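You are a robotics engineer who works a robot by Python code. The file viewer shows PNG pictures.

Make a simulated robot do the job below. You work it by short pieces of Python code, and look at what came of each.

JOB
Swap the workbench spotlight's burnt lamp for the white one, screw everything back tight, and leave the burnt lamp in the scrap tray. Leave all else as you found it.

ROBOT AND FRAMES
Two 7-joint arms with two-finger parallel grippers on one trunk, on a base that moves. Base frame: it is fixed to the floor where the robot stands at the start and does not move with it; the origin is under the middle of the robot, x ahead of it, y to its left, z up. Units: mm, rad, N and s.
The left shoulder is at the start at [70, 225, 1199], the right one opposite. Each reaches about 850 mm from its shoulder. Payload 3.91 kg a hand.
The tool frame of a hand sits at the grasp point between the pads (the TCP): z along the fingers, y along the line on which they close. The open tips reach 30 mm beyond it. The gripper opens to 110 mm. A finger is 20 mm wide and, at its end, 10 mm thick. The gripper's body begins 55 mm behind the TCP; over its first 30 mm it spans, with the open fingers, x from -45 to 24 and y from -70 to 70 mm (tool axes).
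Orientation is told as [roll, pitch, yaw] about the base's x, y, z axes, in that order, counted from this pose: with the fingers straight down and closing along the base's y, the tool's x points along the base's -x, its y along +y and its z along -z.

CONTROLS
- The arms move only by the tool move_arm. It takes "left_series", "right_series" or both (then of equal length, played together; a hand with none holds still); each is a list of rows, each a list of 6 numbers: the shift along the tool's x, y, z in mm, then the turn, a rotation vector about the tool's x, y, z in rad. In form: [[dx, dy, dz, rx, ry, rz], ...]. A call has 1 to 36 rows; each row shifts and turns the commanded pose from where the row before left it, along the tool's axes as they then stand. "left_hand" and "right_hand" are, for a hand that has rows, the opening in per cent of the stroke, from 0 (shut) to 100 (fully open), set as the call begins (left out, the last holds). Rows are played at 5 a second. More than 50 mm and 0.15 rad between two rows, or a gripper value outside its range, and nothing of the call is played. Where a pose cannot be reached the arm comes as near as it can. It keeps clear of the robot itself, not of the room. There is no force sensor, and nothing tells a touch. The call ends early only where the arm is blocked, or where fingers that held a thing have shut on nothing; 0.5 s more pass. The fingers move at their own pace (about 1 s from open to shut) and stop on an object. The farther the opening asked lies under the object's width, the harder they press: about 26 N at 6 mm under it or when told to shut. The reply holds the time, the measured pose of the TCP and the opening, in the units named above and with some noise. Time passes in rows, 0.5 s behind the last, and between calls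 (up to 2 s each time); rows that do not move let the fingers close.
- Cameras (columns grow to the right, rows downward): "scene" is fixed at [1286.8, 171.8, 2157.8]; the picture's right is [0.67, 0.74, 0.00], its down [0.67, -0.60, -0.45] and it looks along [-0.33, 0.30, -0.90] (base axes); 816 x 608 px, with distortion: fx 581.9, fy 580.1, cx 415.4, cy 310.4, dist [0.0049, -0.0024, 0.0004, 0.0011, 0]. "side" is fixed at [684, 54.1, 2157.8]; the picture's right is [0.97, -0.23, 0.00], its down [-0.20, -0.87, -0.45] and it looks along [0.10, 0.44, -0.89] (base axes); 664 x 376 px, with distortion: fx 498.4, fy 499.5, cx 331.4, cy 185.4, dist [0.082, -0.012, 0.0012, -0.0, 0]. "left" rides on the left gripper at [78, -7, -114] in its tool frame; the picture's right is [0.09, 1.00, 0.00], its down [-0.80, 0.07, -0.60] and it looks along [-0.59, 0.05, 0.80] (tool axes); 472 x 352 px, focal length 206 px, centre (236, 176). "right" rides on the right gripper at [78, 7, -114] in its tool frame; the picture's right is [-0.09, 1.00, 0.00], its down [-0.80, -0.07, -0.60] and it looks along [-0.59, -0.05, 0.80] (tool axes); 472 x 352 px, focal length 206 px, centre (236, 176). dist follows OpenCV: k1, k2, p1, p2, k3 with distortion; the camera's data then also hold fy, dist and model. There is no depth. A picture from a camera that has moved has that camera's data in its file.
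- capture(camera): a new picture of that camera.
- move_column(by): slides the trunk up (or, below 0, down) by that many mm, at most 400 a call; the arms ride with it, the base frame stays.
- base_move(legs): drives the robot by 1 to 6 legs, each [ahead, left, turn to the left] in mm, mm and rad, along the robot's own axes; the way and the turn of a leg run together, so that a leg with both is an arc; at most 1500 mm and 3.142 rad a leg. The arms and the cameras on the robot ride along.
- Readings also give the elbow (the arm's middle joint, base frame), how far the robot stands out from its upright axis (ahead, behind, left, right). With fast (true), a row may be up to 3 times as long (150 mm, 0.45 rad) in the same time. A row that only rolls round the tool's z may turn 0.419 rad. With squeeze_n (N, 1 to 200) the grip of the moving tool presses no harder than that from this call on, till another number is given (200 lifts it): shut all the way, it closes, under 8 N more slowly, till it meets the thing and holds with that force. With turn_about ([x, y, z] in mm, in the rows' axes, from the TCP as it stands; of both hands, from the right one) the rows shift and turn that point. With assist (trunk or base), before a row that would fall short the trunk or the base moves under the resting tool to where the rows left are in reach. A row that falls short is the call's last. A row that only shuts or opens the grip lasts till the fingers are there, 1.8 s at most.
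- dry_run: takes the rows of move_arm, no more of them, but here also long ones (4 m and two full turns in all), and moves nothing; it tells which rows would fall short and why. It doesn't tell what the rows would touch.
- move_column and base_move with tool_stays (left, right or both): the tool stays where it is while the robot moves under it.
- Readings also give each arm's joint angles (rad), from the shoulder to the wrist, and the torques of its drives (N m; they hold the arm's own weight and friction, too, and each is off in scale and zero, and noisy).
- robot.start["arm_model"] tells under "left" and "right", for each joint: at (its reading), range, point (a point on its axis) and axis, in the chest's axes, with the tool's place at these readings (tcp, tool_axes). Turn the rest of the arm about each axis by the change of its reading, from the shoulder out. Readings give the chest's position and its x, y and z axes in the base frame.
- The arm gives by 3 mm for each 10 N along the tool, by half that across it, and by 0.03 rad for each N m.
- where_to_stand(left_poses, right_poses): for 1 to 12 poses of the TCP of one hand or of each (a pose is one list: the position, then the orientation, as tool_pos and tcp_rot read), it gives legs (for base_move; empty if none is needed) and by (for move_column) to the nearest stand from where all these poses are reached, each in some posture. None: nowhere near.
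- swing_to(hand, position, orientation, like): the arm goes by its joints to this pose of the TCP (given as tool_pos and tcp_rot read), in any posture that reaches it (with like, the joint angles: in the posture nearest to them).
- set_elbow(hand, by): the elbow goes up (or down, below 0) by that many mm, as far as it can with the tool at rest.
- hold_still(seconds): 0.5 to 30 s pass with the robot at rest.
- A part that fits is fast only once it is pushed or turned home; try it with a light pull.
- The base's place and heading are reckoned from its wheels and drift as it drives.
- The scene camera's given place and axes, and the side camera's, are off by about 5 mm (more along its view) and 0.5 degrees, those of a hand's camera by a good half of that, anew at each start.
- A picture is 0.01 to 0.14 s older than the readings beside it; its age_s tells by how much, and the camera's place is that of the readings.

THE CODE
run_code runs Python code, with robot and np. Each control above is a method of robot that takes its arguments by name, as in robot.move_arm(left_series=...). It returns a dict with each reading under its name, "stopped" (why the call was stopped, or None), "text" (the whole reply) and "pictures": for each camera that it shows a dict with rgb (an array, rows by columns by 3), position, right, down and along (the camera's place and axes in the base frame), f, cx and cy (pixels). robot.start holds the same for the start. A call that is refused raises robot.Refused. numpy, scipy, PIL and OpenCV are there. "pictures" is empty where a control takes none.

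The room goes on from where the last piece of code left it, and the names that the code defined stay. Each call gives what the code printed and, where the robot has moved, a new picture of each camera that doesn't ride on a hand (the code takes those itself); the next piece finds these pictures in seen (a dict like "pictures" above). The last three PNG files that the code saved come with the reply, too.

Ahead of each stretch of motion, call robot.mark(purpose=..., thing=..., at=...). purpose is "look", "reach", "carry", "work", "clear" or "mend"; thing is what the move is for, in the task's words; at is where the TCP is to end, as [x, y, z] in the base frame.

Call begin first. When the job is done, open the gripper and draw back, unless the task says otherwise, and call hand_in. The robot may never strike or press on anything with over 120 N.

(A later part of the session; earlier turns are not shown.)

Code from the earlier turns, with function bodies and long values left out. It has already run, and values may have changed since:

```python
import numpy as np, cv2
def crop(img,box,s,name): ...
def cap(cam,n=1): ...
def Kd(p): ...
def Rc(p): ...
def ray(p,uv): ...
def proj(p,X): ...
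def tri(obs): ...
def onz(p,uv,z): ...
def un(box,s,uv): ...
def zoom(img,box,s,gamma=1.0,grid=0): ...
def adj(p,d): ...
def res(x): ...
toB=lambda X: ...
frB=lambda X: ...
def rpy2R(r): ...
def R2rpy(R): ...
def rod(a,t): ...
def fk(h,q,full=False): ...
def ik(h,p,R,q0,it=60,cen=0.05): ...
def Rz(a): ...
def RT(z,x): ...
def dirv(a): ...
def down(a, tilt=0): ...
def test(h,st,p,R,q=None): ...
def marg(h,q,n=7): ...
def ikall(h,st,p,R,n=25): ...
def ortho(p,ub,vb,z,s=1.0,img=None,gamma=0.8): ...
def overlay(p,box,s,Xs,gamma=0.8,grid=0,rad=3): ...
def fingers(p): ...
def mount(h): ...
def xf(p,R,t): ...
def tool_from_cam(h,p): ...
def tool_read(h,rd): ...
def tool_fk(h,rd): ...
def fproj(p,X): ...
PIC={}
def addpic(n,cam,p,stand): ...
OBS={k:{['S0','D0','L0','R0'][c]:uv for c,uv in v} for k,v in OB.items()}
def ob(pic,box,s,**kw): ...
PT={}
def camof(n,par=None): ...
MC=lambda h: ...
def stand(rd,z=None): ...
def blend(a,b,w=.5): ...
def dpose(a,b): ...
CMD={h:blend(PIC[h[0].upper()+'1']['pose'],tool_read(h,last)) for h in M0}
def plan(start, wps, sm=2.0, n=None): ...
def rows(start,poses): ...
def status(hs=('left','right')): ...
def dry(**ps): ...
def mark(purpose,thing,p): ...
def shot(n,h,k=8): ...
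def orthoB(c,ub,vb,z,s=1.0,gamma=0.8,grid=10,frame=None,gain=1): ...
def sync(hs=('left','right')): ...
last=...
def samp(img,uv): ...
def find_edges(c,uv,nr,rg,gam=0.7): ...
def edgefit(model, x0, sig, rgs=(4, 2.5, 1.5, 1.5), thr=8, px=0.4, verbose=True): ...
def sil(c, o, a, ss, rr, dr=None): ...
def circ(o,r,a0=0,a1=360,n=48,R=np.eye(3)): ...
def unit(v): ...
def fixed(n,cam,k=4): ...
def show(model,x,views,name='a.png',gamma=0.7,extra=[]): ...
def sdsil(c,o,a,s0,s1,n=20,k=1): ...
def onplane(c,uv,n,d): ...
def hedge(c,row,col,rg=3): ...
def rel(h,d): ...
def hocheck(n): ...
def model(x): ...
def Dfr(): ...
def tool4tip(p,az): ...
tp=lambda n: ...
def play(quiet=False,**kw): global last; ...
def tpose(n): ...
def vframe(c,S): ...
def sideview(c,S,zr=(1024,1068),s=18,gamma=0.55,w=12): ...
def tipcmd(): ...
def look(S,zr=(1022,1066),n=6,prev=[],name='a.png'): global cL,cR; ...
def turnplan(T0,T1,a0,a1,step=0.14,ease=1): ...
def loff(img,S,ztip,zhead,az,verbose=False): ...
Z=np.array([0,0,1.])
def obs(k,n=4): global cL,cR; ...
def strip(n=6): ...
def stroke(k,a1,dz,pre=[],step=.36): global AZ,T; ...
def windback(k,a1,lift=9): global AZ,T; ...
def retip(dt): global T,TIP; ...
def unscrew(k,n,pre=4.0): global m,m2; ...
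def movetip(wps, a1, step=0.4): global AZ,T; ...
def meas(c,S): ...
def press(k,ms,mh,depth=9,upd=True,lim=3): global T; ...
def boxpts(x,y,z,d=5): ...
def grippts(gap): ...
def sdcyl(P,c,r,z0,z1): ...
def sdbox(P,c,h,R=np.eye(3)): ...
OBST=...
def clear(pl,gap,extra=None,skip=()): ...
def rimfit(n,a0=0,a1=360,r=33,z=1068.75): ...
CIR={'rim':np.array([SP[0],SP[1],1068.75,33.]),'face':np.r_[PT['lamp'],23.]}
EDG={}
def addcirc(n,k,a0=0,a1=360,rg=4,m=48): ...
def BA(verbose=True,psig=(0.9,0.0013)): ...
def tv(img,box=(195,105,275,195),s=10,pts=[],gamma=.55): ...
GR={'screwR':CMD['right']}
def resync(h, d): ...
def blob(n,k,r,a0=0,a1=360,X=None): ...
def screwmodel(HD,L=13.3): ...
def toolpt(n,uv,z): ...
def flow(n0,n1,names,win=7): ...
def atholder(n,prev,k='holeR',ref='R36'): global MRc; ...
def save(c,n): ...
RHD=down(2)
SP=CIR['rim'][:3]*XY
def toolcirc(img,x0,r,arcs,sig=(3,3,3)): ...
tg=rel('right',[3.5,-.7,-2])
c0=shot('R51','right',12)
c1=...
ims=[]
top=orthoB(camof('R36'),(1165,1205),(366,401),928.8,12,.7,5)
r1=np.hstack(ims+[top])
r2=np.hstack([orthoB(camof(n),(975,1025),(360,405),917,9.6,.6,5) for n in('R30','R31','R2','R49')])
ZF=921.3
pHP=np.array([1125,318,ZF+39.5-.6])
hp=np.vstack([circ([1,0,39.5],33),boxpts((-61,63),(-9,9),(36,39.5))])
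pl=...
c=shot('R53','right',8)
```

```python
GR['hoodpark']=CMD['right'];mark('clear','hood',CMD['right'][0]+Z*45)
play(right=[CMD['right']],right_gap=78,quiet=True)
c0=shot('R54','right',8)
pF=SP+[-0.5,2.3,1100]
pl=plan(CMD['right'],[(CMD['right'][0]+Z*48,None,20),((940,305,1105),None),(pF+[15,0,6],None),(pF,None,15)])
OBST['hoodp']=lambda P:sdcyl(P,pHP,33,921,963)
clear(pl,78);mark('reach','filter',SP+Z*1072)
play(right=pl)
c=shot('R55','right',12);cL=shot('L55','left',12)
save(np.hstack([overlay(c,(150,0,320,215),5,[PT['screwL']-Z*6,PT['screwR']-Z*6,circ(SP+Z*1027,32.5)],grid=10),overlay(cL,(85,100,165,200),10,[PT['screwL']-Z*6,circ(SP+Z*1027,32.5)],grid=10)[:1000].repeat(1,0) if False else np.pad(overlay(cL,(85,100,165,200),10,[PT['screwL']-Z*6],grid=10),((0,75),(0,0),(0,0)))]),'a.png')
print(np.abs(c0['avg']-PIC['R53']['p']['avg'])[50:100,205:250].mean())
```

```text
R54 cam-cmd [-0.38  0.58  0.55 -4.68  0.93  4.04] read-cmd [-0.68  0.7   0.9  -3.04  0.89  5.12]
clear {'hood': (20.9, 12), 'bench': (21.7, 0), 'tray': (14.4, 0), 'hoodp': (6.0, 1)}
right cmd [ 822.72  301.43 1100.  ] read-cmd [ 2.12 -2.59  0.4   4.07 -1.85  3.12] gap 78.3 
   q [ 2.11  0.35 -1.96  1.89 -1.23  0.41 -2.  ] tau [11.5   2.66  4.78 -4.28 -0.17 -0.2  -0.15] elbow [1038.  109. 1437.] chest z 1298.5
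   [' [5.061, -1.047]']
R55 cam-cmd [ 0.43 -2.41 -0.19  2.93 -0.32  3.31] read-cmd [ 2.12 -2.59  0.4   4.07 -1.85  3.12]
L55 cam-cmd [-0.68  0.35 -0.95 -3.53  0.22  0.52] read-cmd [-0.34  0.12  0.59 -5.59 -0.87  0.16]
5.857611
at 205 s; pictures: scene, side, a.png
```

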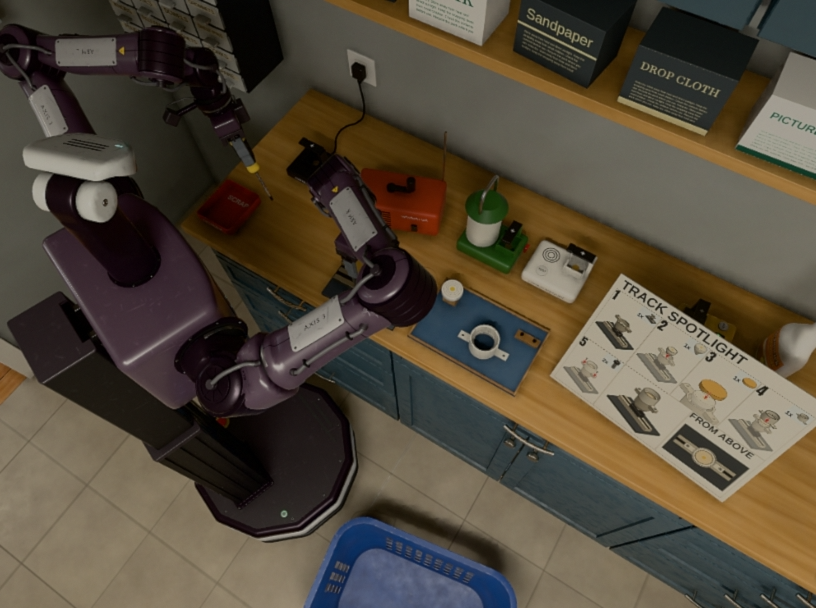

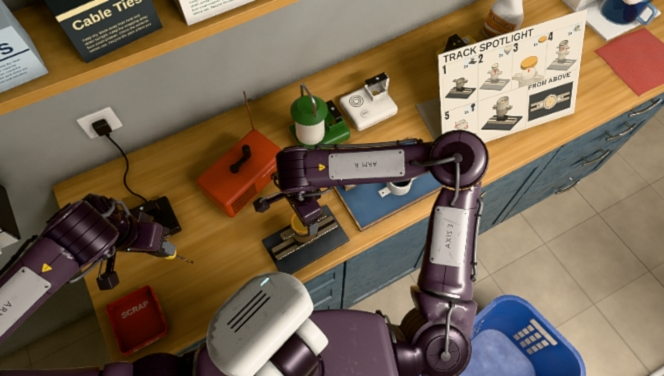

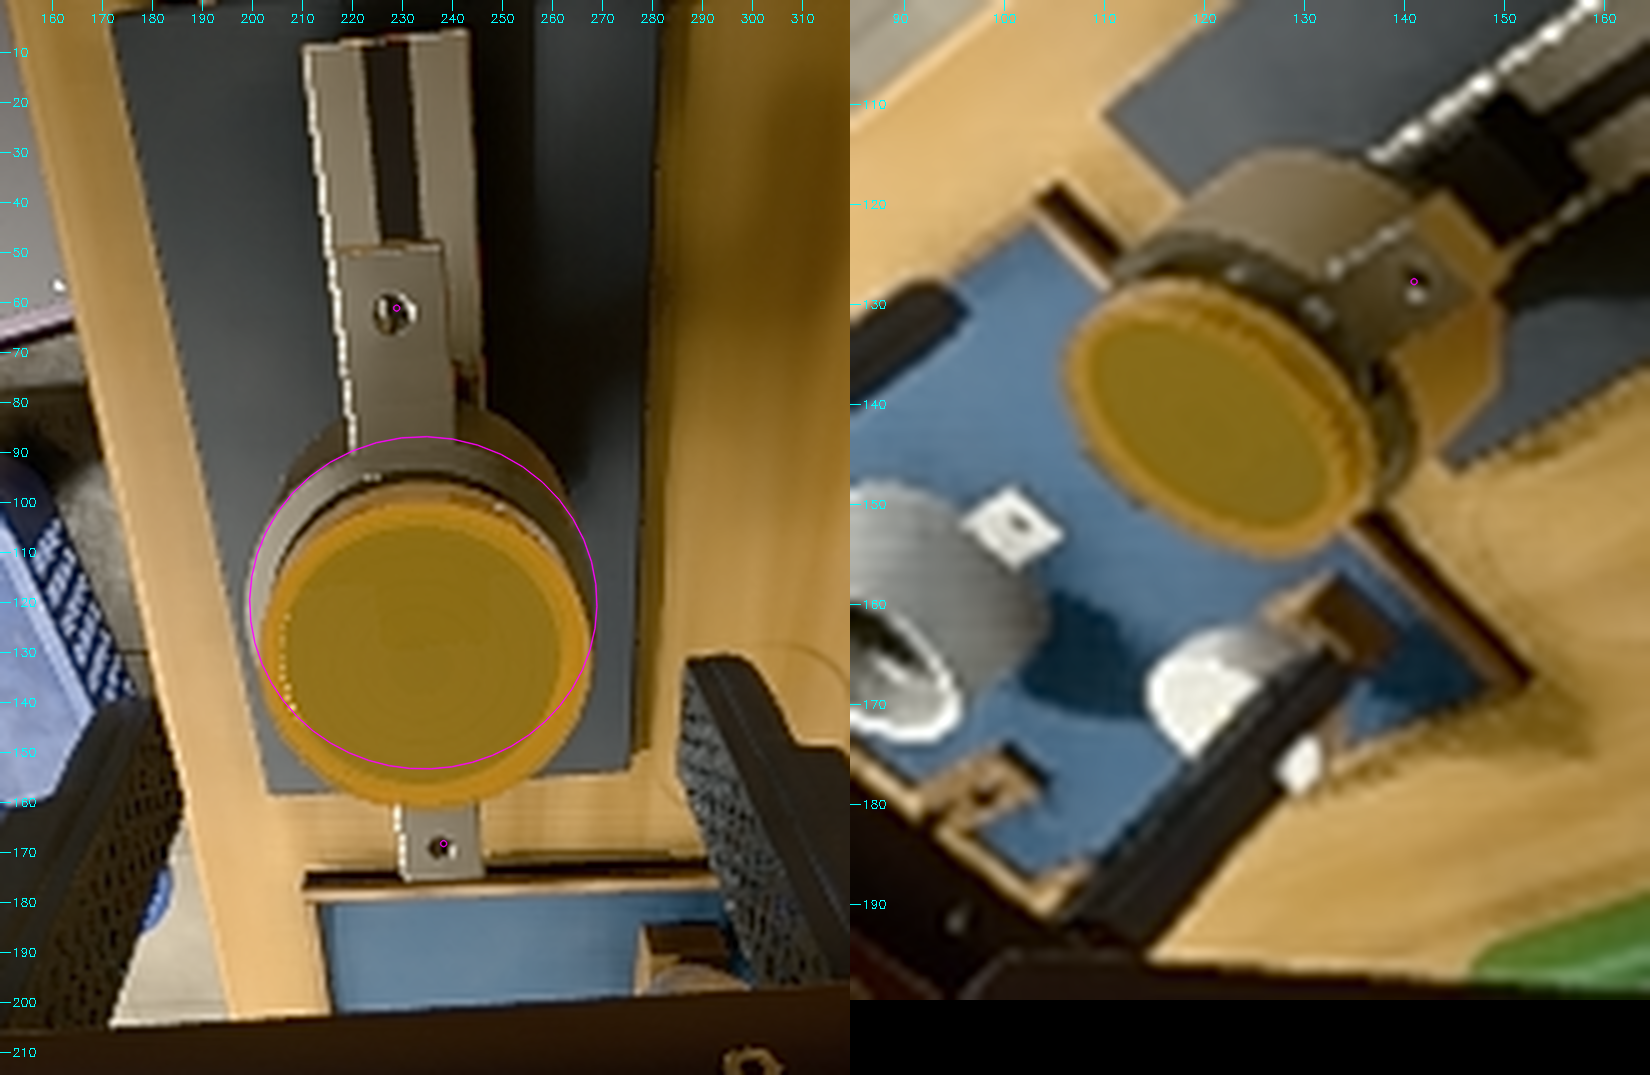

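```python
import inspect
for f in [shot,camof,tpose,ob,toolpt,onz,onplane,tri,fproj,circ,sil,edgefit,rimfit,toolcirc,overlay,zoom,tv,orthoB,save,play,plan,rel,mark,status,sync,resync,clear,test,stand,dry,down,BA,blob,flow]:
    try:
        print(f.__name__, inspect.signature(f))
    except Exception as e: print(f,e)
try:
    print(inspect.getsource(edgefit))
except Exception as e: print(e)
status()
```

```text
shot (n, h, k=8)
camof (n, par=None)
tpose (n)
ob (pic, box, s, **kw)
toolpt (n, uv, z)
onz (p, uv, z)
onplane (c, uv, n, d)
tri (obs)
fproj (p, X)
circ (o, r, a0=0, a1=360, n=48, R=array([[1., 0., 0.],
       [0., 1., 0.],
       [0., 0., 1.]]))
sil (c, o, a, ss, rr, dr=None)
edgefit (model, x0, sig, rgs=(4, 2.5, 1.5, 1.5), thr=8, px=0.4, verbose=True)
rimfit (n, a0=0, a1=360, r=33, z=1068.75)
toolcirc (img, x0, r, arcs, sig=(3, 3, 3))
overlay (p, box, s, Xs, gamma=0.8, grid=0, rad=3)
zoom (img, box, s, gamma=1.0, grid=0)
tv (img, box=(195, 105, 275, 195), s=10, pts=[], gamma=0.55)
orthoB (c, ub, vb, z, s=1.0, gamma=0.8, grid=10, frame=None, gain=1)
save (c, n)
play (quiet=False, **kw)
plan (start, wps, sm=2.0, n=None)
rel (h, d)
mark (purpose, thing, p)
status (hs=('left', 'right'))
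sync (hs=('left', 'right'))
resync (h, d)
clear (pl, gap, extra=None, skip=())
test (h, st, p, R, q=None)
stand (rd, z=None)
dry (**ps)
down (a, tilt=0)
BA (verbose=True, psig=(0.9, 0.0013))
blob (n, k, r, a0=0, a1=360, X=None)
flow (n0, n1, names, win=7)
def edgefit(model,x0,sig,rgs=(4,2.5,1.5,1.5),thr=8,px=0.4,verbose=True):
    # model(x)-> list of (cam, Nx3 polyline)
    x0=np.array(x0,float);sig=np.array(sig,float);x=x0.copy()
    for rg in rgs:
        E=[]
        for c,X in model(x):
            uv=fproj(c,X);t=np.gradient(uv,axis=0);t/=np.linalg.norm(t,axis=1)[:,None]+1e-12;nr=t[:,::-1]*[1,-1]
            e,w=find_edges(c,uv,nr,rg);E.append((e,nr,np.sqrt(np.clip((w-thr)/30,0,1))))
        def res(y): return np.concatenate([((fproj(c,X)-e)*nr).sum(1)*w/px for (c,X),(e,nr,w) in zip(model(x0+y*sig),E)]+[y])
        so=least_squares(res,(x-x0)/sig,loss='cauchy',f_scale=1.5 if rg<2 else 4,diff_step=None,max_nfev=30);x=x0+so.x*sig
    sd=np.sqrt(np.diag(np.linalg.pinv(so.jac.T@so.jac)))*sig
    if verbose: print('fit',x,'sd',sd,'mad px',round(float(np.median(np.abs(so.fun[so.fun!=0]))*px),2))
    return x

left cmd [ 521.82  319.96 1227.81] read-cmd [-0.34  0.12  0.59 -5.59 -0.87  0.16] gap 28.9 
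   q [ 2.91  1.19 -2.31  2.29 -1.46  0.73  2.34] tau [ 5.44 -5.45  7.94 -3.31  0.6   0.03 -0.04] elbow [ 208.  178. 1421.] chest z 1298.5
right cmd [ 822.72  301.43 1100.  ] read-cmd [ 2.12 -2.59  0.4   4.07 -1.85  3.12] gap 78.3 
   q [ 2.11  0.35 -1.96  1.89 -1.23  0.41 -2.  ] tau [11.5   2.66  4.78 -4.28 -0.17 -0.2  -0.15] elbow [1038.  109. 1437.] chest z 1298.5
at 205 s; pictures: none, as the robot has not moved
```

```python
print(list(PIC)[-12:]); print({k:v.round(1) for k,v in PT.items()})
save(zoom(PIC['R55']['p']['avg'],(0,0,472,352),3,0.8,50),'a.png')
save(zoom(PIC['L55']['p']['avg'],(85,100,165,200),10,0.8,10),'b.png')
```

```text
['R46', 'R47', 'R48', 'R49', 'R50', 'R51', 'R52', 'L52', 'R53', 'R54', 'R55', 'L55']
{'screwL': array([ 771.5,  297.4, 1032.6]), 'screwR': array([ 875.1,  301.1, 1032.4]), 'lamp': array([1000.8,  384.1,  974.3]), 'holeL': array([1186.1,  383.9,  929.4]), 'holeR': array([1218.7,  383.8,  929.3]), 'tip': array([1225.1,  311. ,  930.8]), 'trayFL': array([963.6, 249.3, 921.8]), 'trayFR': array([1238.9,  250.7,  921.6]), 'trayBR': array([1237. ,  430.9,  922. ]), 'plateFL': array([727.1, 236.7, 920. ]), 'plateFR': array([924.8, 244.3, 921.3]), 'plateBR': array([920.1, 361.9, 921.1]), 'hoodtop': array([ 823.7,  301. , 1066.3]), 'collar': array([1125.1,  290.6,  937.7]), 'plus': array([ 494.2,  541.7, 1007.8]), 'dot': array([492.9, 540.4, 942.2]), 'cornF': array([294.9, 212.5, 908.2]), 'cornB': array([294. , 777.5, 908. ]), 'R': array([378. , 345.5, 915.7]), 'plateBL': array([722.4, 355.2, 920.1]), 'earLF': array([ 762.8,  287.8, 1030.1]), 'earLB': array([ 761.8,  306. , 1029.5]), 'earRF': array([ 884.5,  292.7, 1030.1]), 'earRB': array([ 883.8,  310.4, 1030.3]), 'trayFLi': array([968.7, 255.1, 923.9]), 'trayFRi': array([1235.7,  255. ,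  924.8]), 'trayBRi': array([1234.8,  422.7,  923.5]), 'trayBLi': array([967.8, 424.8, 922.9])}
at 205 s; pictures: a.png, b.png
```

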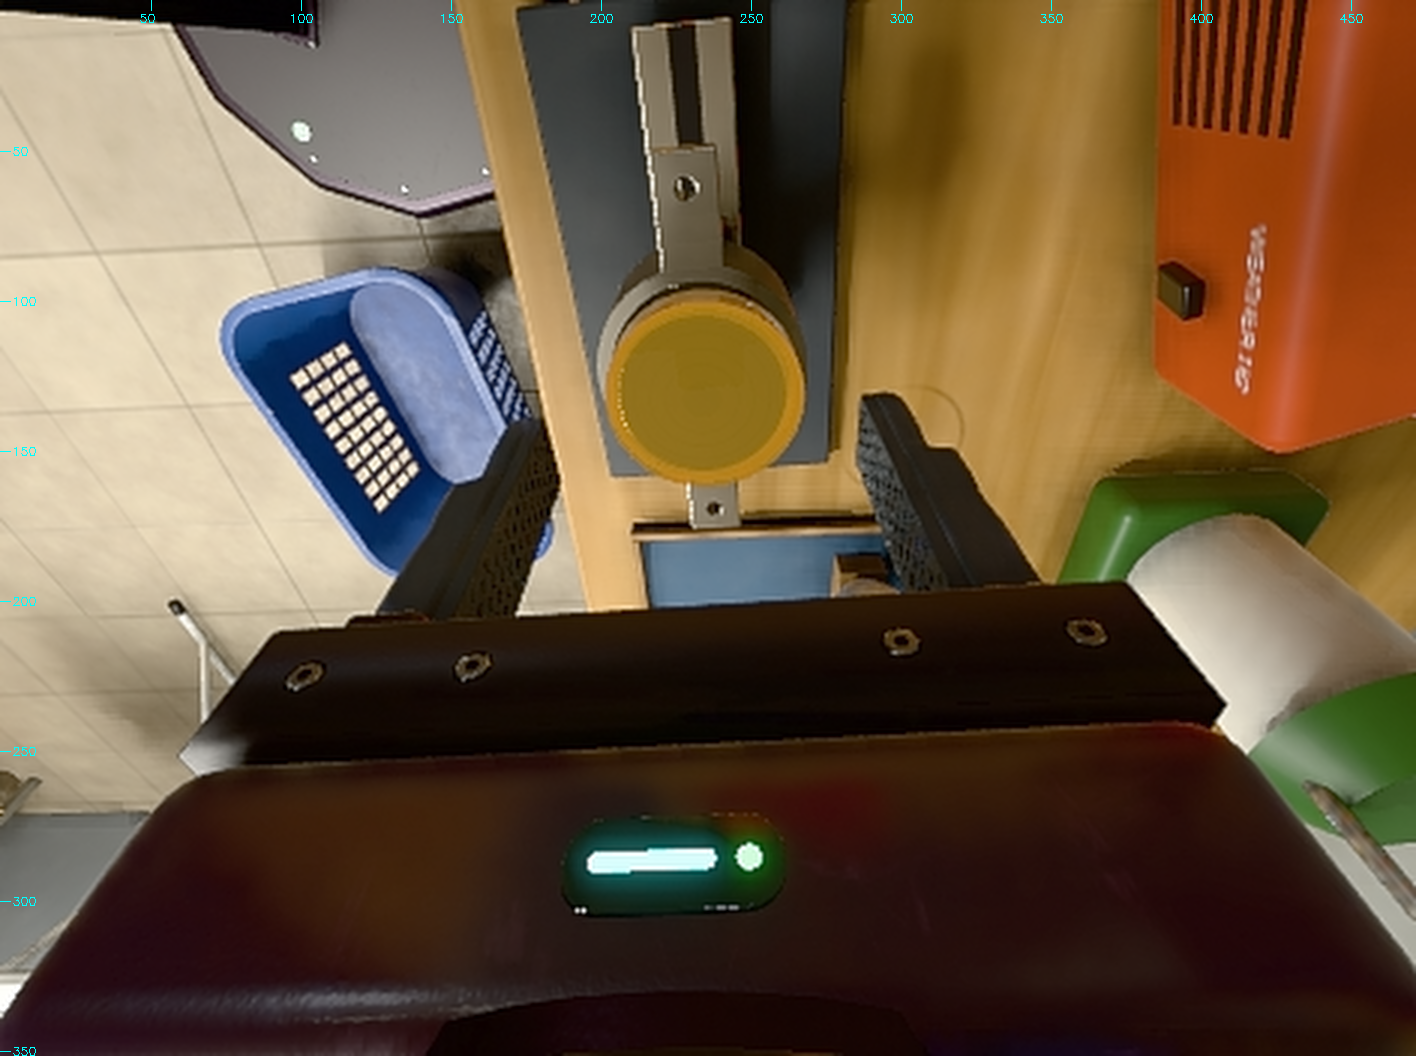

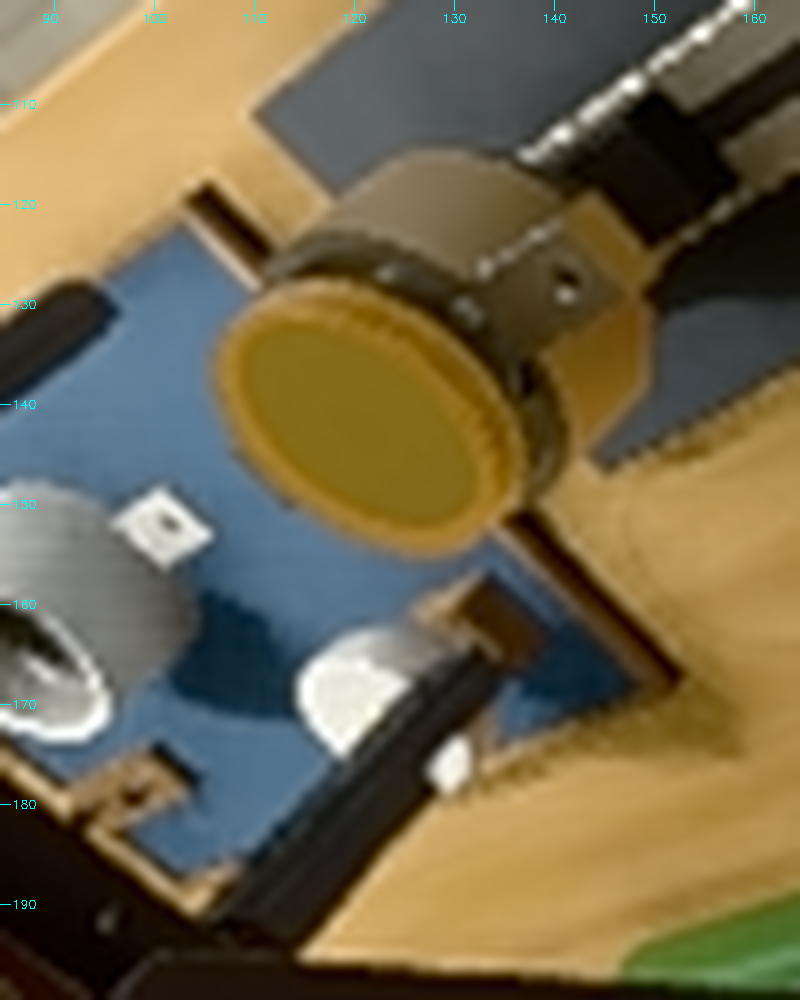

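```python
save(zoom(PIC['R55']['p']['avg'],(185,40,285,185),9,0.7,10),'a.png')
print(OBS.keys()); print({k:[n for n in v if n in('R51','R52','L52','R53','R54','R55','L55')] for k,v in OBS.items()})
print(CIR, list(EDG))
```

```text
dict_keys(['screwL', 'screwR', 'lamp', 'holeL', 'holeR', 'tip', 'trayFL', 'trayFR', 'trayBR', 'plateFL', 'plateFR', 'plateBR', 'hoodtop', 'collar', 'plus', 'dot', 'cornF', 'cornB', 'R', 'plateBL', 'earLF', 'earLB', 'earRF', 'earRB', 'trayBLi', 'trayFLi', 'trayFRi', 'trayBRi'])
{'screwL': [], 'screwR': [], 'lamp': [], 'holeL': [], 'holeR': [], 'tip': [], 'trayFL': [], 'trayFR': [], 'trayBR': [], 'plateFL': [], 'plateFR': [], 'plateBR': [], 'hoodtop': [], 'collar': [], 'plus': [], 'dot': [], 'cornF': [], 'cornB': [], 'R': [], 'plateBL': [], 'earLF': [], 'earLB': [], 'earRF': [], 'earRB': [], 'trayBLi': [], 'trayFLi': [], 'trayFRi': [], 'trayBRi': []}
{'rim': array([ 823.22,  299.13, 1068.54,   33.03])} [('R31', 'rim'), ('R2', 'rim'), ('R1', 'rim'), ('L13', 'rim'), ('R13', 'rim'), ('R30', 'rim'), ('R15', 'rim'), ('R33', 'rim'), ('R35', 'rim')]
at 205 s; pictures: a.png
```

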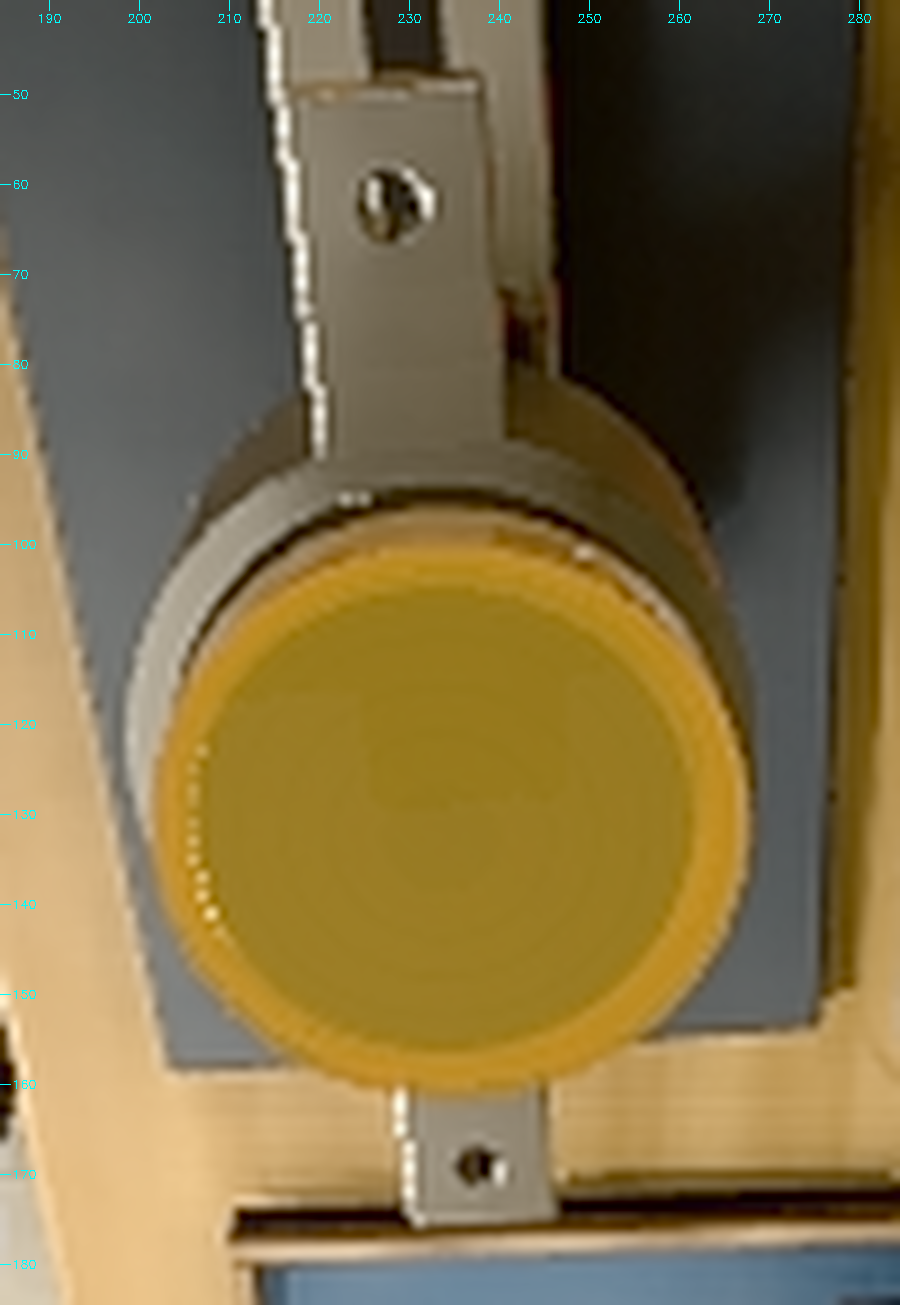

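```python
c=camof('R55');cl=camof('L55')
for z in (1025,1027,1029):
    a,b=onz(c,(228.5,62.3),z),onz(c,(238,169.2),z);print(z,a,b,(a+b)/2,np.linalg.norm(a-b))
print('L hole',onz(cl,(141.4,128.2),1027))
# top rim (far half), inner circle, bottom rim (near half)
for z in (1046,1048,1050,1052):
    md=lambda x:[(c,circ([x[0],x[1],z],x[2],-85,85,40)),(c,circ([x[0],x[1],z],x[3],0,360,60)),(c,circ([x[0],x[1],z-x[4]],x[2],110,250,40))]
    print(z,end=' ');x=edgefit(md,[823.2,299.2,27,23,3],[3,3,2,2,3],rgs=(3,2,1.2,1.2),thr=4)
save(overlay(c,(185,80,285,185),10,[X for _,X in md(x)],0.7,10),'a.png')
save(zoom(cl['avg'],(100,112,152,162),22,0.6,5),'b.png')
```

```text
1025 [ 772.49  296.99 1025.  ] [ 877.35  300.75 1025.  ] [ 824.92  298.87 1025.  ] 104.93404183825743
1027 [ 772.21  297.05 1027.  ] [ 875.95  300.78 1027.  ] [ 824.08  298.91 1027.  ] 103.80953262965942
1029 [ 771.93  297.12 1029.  ] [ 874.55  300.8  1029.  ] [ 823.24  298.96 1029.  ] 102.68502342106129
L hole [ 771.    298.55 1027.  ]
1046 fit [823.85 299.    29.37  24.02   5.63] sd [0.1  0.08 0.11 0.08 0.77] mad px 0.19
1048 fit [822.89 299.08  29.07  23.73  -4.76] sd [0.1  0.08 0.11 0.08 0.77] mad px 0.18
1050 fit [821.96 299.13  28.72  23.44  -4.72] sd [0.1  0.08 0.11 0.08 0.76] mad px 0.19
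1052 fit [821.05 299.2   28.33  23.15  -4.51] sd [0.1  0.08 0.11 0.08 0.75] mad px 0.2
at 205 s; pictures: a.png, b.png
```

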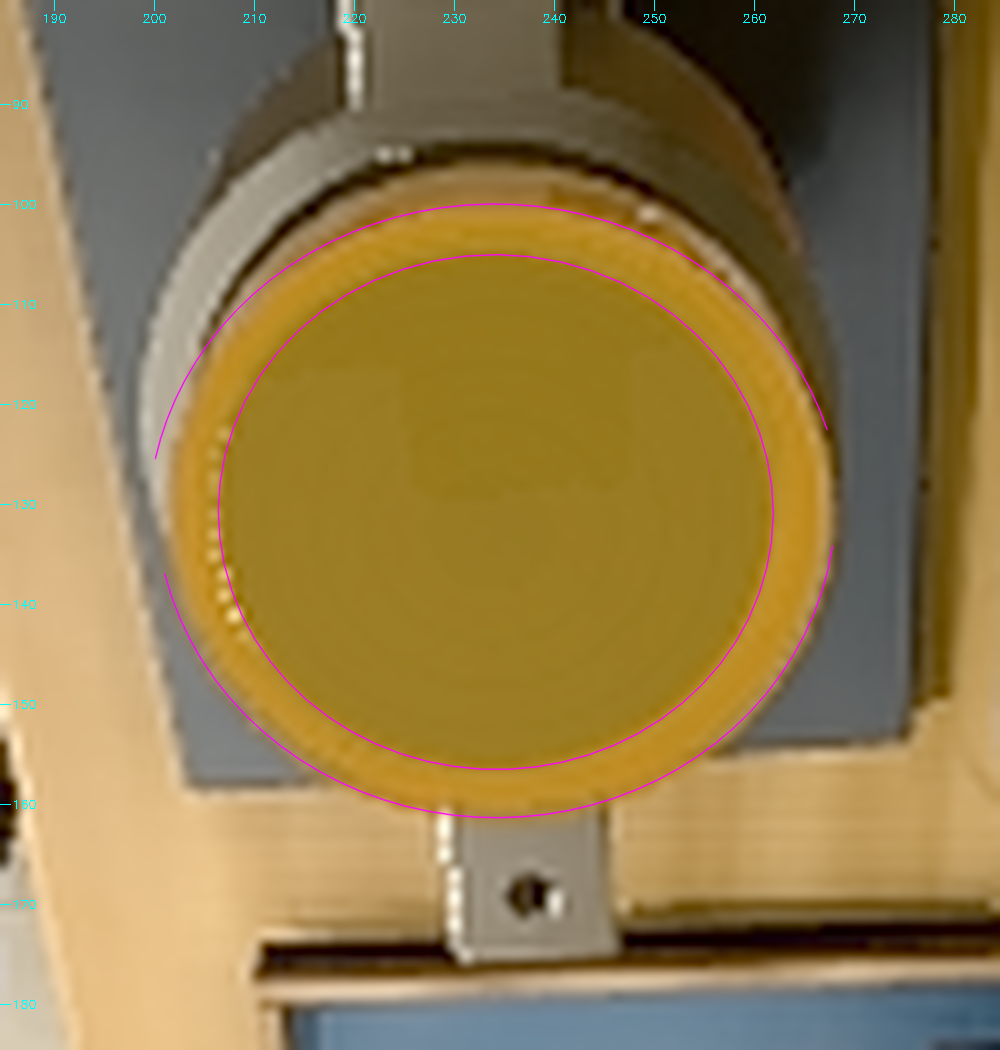

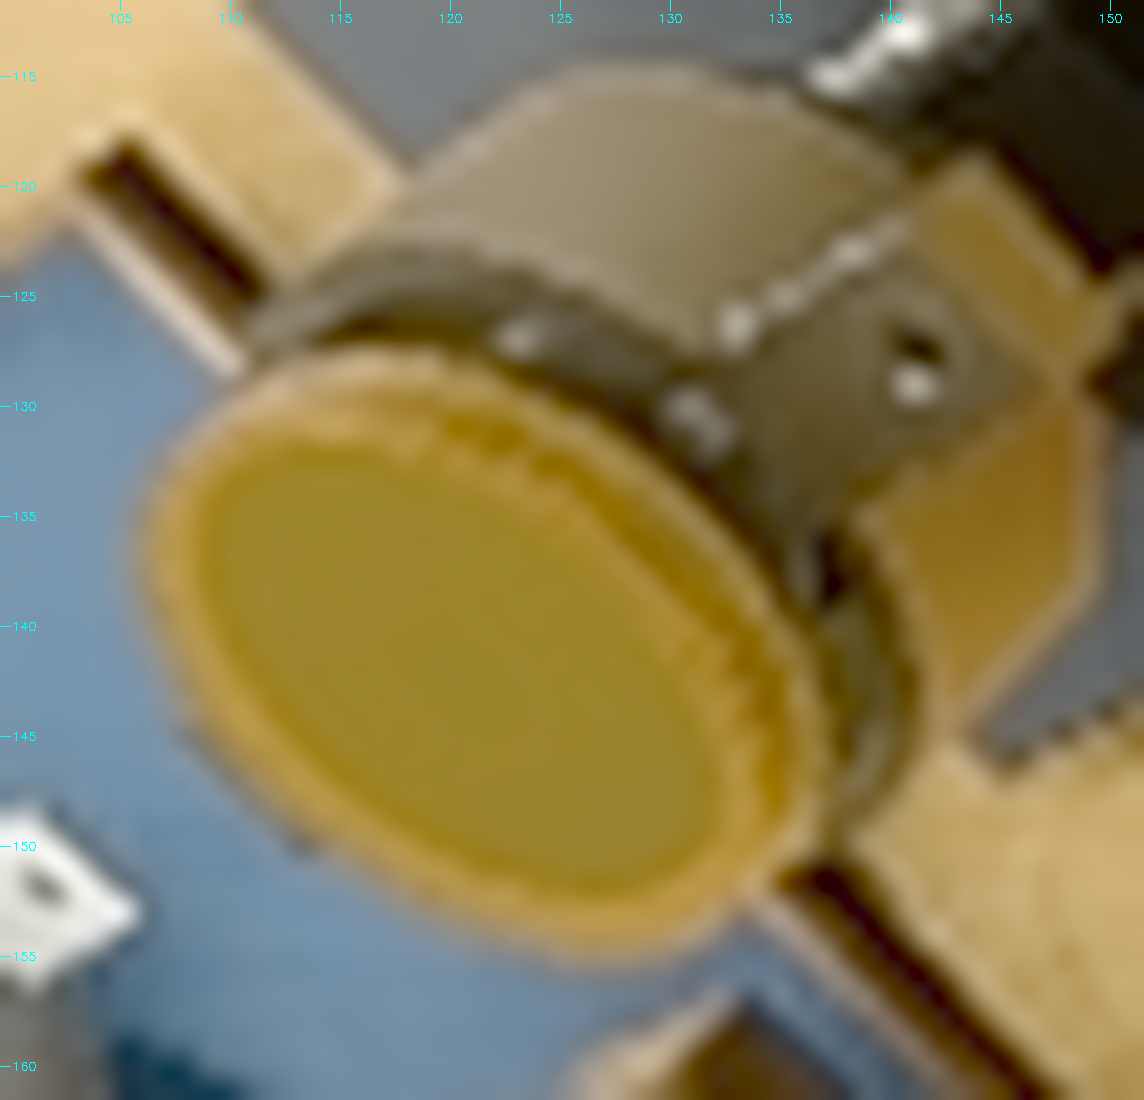

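```python
def shifted(c,d): 
    c2=dict(c);c2['position']=c['position']+np.array(d);return c2
find_edges(c,np.array([[200.,100]]),np.array([[1.,0]]),2);find_edges(cl,np.array([[200.,100]]),np.array([[1.,0]]),2)
A=np.array([824.05,298.92])
md=lambda x:[(c,circ([A[0],x[0],x[1]],x[2],-95,95,50)),(c,circ([A[0],x[0],x[3]],x[4],0,360,60)),(c,circ([A[0],x[0],x[5]],x[2],120,240,40)),(c,circ([A[0],x[0],x[1]],x[2],130,180,20))]
x=edgefit(md,[299,1047,28,1046,24,1040],[1,3,.5,3,1,3],rgs=(2,1.2,1.2),thr=4)
save(overlay(c,(185,80,285,185),10,[X for _,X in md(x)]+[circ([*A,1027],33,90,300)],0.7,10),'a.png')
# left camera: register on body top rim
mdl=lambda y:[(cl,circ([y[0],y[1],1027],33,200,280,30)),(cl,circ([y[0],y[1],1027],33,95,160,30)),(cl,circ([y[0],y[1],993],33,190,260,30))]
y=edgefit(mdl,[823.2,299.2],[3,3],rgs=(2,1.2,1.2),thr=4)
md2=lambda x:[(cl,circ([y[0],x[0],x[1]],x[2],-90,90,50)),(cl,circ([y[0],x[0],x[3]],x[4],0,360,60)),(cl,circ([y[0],x[0],x[5]],x[2],110,260,40))]
x2=edgefit(md2,[y[1],1047,28,1046,24,1040],[1,3,.5,3,1,3],rgs=(2,1.2,1.2),thr=4)
save(overlay(cl,(100,112,152,162),22,[X for _,X in md2(x2)+mdl(y)],0.6,5),'b.png')
```

```text
fit [ 299.19 1047.32   28.67 1045.16   24.16 1036.91] sd [0.07 0.18 0.07 0.27 0.09 0.39] mad px 0.19
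fit [822.26 298.95] sd [0.19 0.13] mad px 0.11
fit [ 300.02 1047.73   27.95 1048.32   27.54 1035.23] sd [0.12 0.31 0.23 0.27 0.2  0.33] mad px 0.12
at 205 s; pictures: a.png, b.png
```

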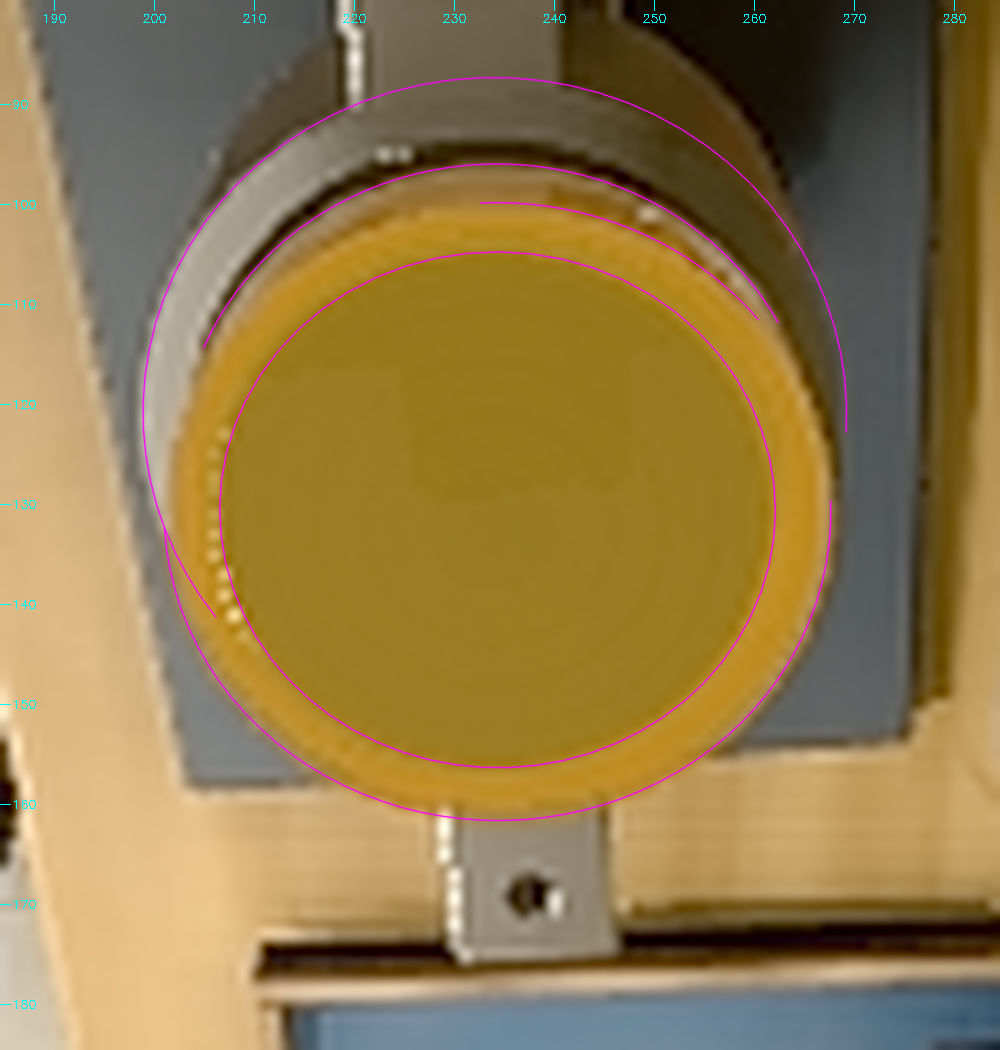

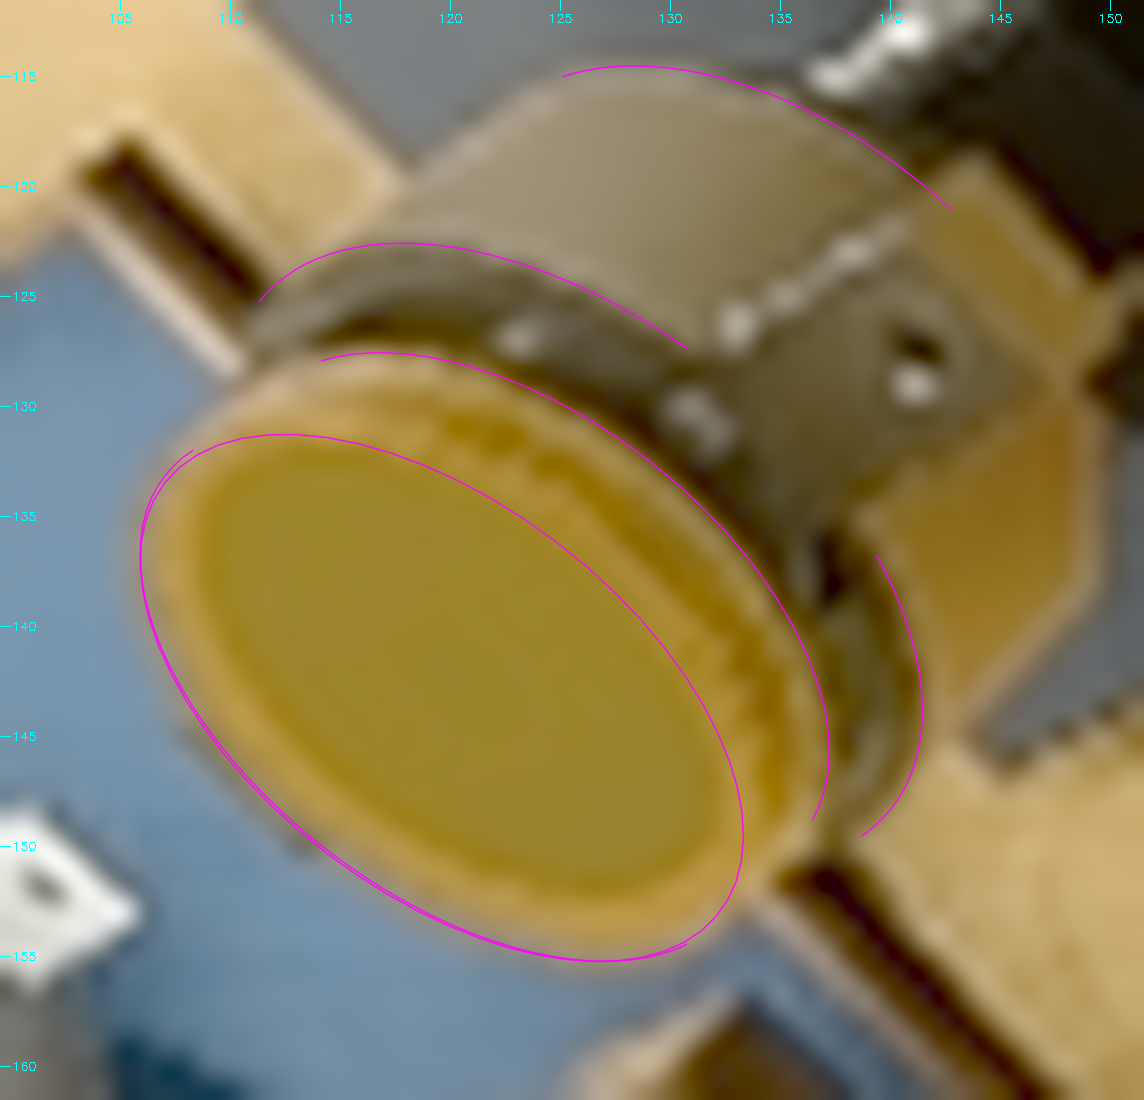

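```python
p,R=tpose('R55');print(p,dpose((p,RHD),(p,R)))
FILT=np.array([824.05,299.2,1047.2])
print('filter in tool',R.T@(FILT-p))
d=np.array([FILT[0],FILT[1],1069.5])-p;print(d)
tg=CMD['right'][0]+d*[.7,.7,1]
mark('reach','amber filter on the lamp',tg)
pl=plan(CMD['right'],[(tg,RHD,12)],1.5)
play(right=pl,right_gap=72)
c=shot('R56','right');cl=shot('L56','left')
save(zoom(c['avg'],(165,50,305,200),7,0.7,10),'a.png');save(zoom(cl['avg'],(85,100,165,180),12,0.6,10),'b.png')
```

```text
[ 823.99  298.93 1100.11] [ 0.    0.    0.    3.5  -1.08  3.21]
filter in tool [-0.    0.09 52.91]
[  0.06   0.27 -30.61]
right cmd [ 822.76  301.62 1069.39] read-cmd [ 1.52 -2.93 -1.79  2.07 -1.93  3.12] gap 71.9 
   q [ 2.05  0.34 -1.99  1.89 -1.19  0.34 -1.99] tau [11.35  1.85  4.61 -3.7   0.02 -0.33 -0.05] elbow [1039.  121. 1424.] chest z 1298.5
   [' [5.061, -1.047]']
R56 cam-cmd [ 1.1  -2.38 -1.78  2.69 -1.56  4.67] read-cmd [ 1.52 -2.93 -1.79  2.07 -1.93  3.12]
L56 cam-cmd [-0.52  0.29 -0.97 -3.45  0.55  0.39] read-cmd [-0.27 -0.01  0.69 -5.59 -0.87  0.16]
at 206 s; pictures: scene, side, a.png, b.png
```

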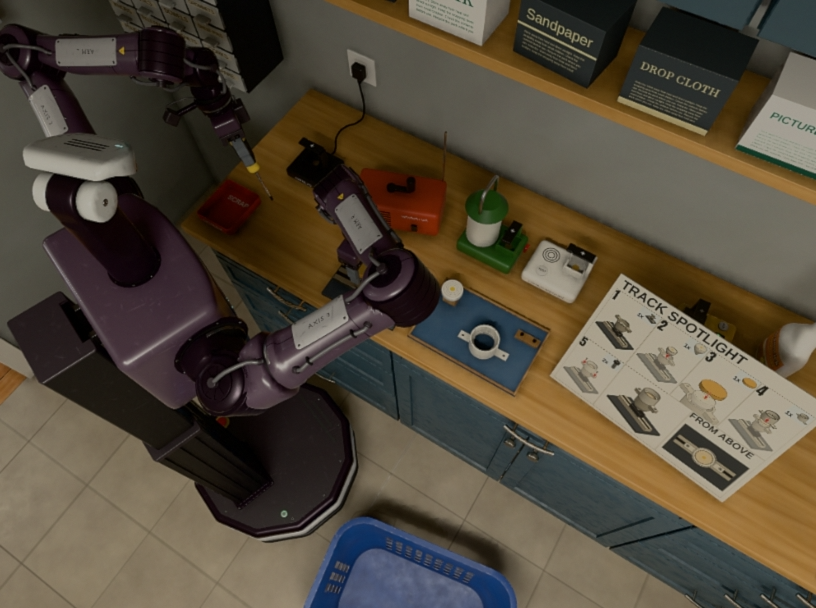

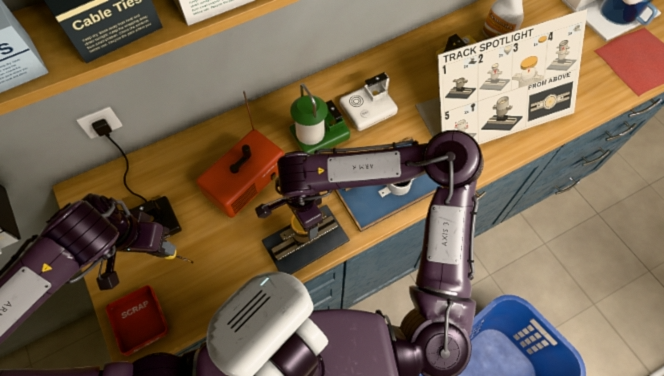

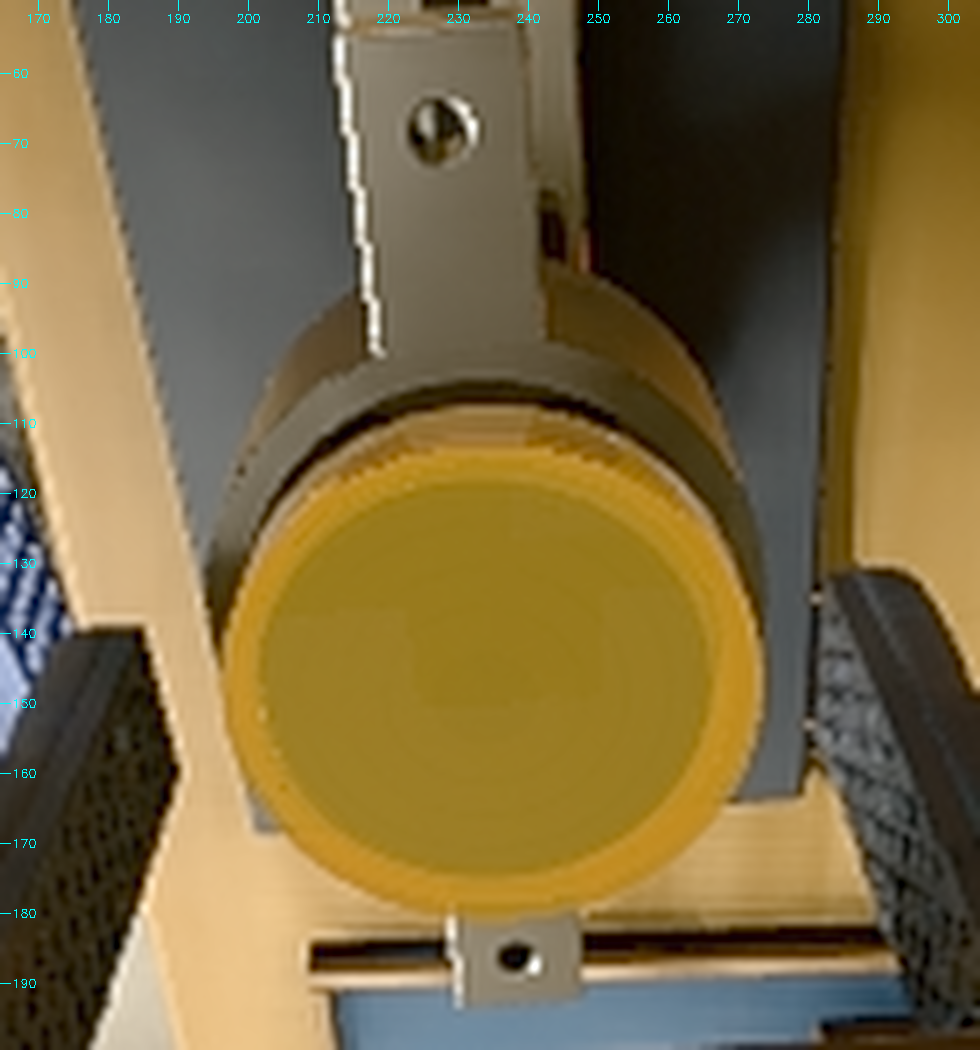

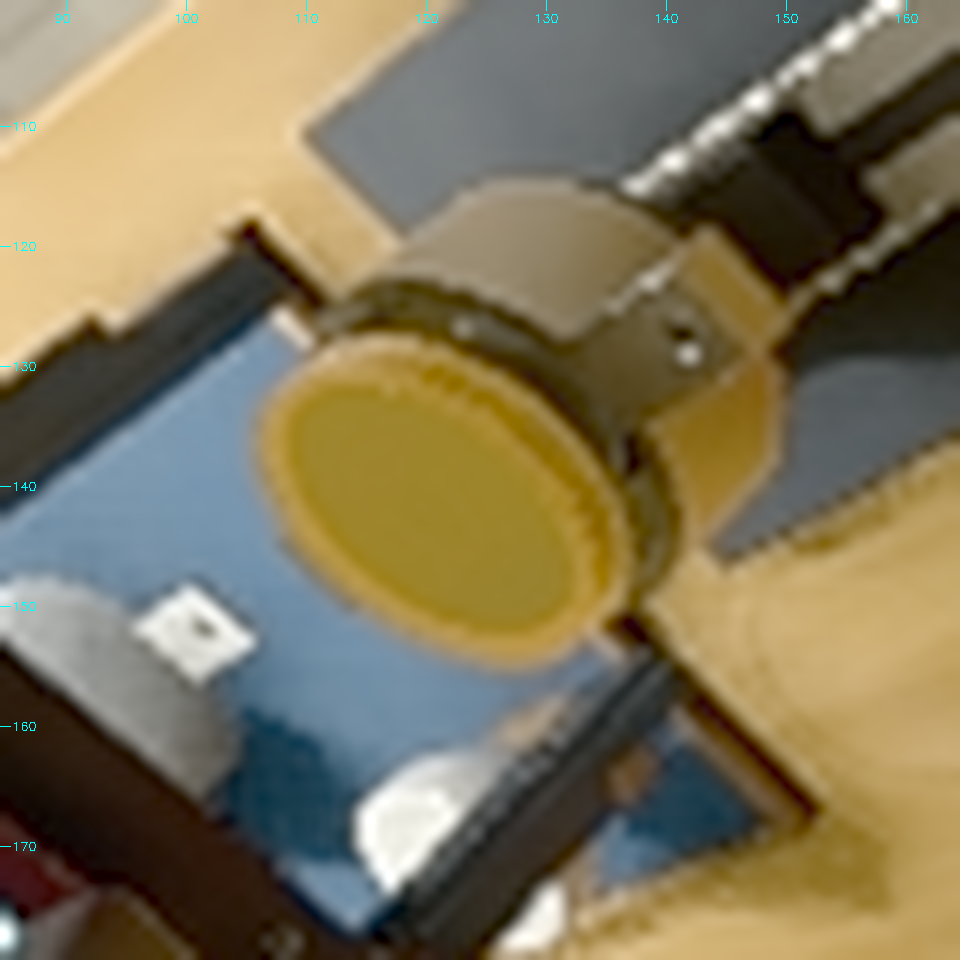

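```python
def ears(n,uvL,uvR,z=1027):
    c=camof(n);a,b=onz(c,uvL,z),onz(c,uvR,z);print(n,'ears mid',(a+b)/2,'dist',round(np.linalg.norm(a-b),2),'az',round(np.degrees(np.arctan2(*(b-a)[1::-1])),2));return (a+b)/2
m=ears('R56',(227.7,68.0),(238.5,186.6))
ct=dict(MC('right'),avg=c['avg'])
mdf=lambda x:[(ct,circ(x[:3],28,85,275,50)),(ct,circ(x[:3],28,-50,50,30)),(ct,circ([x[0],x[1],x[3]],28,-60,60,30))]
x=edgefit(mdf,[0,0,21,31],[3,3,4,4],rgs=(3,2,1.2,1.2),thr=4)
tips=[np.array([[10,s*36,31],[-10,s*36,31]],float) for s in(1,-1)]
save(overlay(ct,(165,95,305,195),9,[X for _,X in mdf(x)]+tips,0.6,10),'a.png')
p,R=tpose('R56');print(R.T@(m-p))
sc=cap('scene',8);save(zoom(sc['avg'],(545,265,816,505),5,0.8),'b.png')
```

```text
R56 ears mid [ 822.37  299.14 1027.  ] dist 102.67 az 2.01
fit [ 2.22  0.84 19.44 30.41] sd [0.13 0.06 0.22 0.49] mad px 0.11
[ 1.76  0.14 40.6 ]
at 206 s; pictures: a.png, b.png
```

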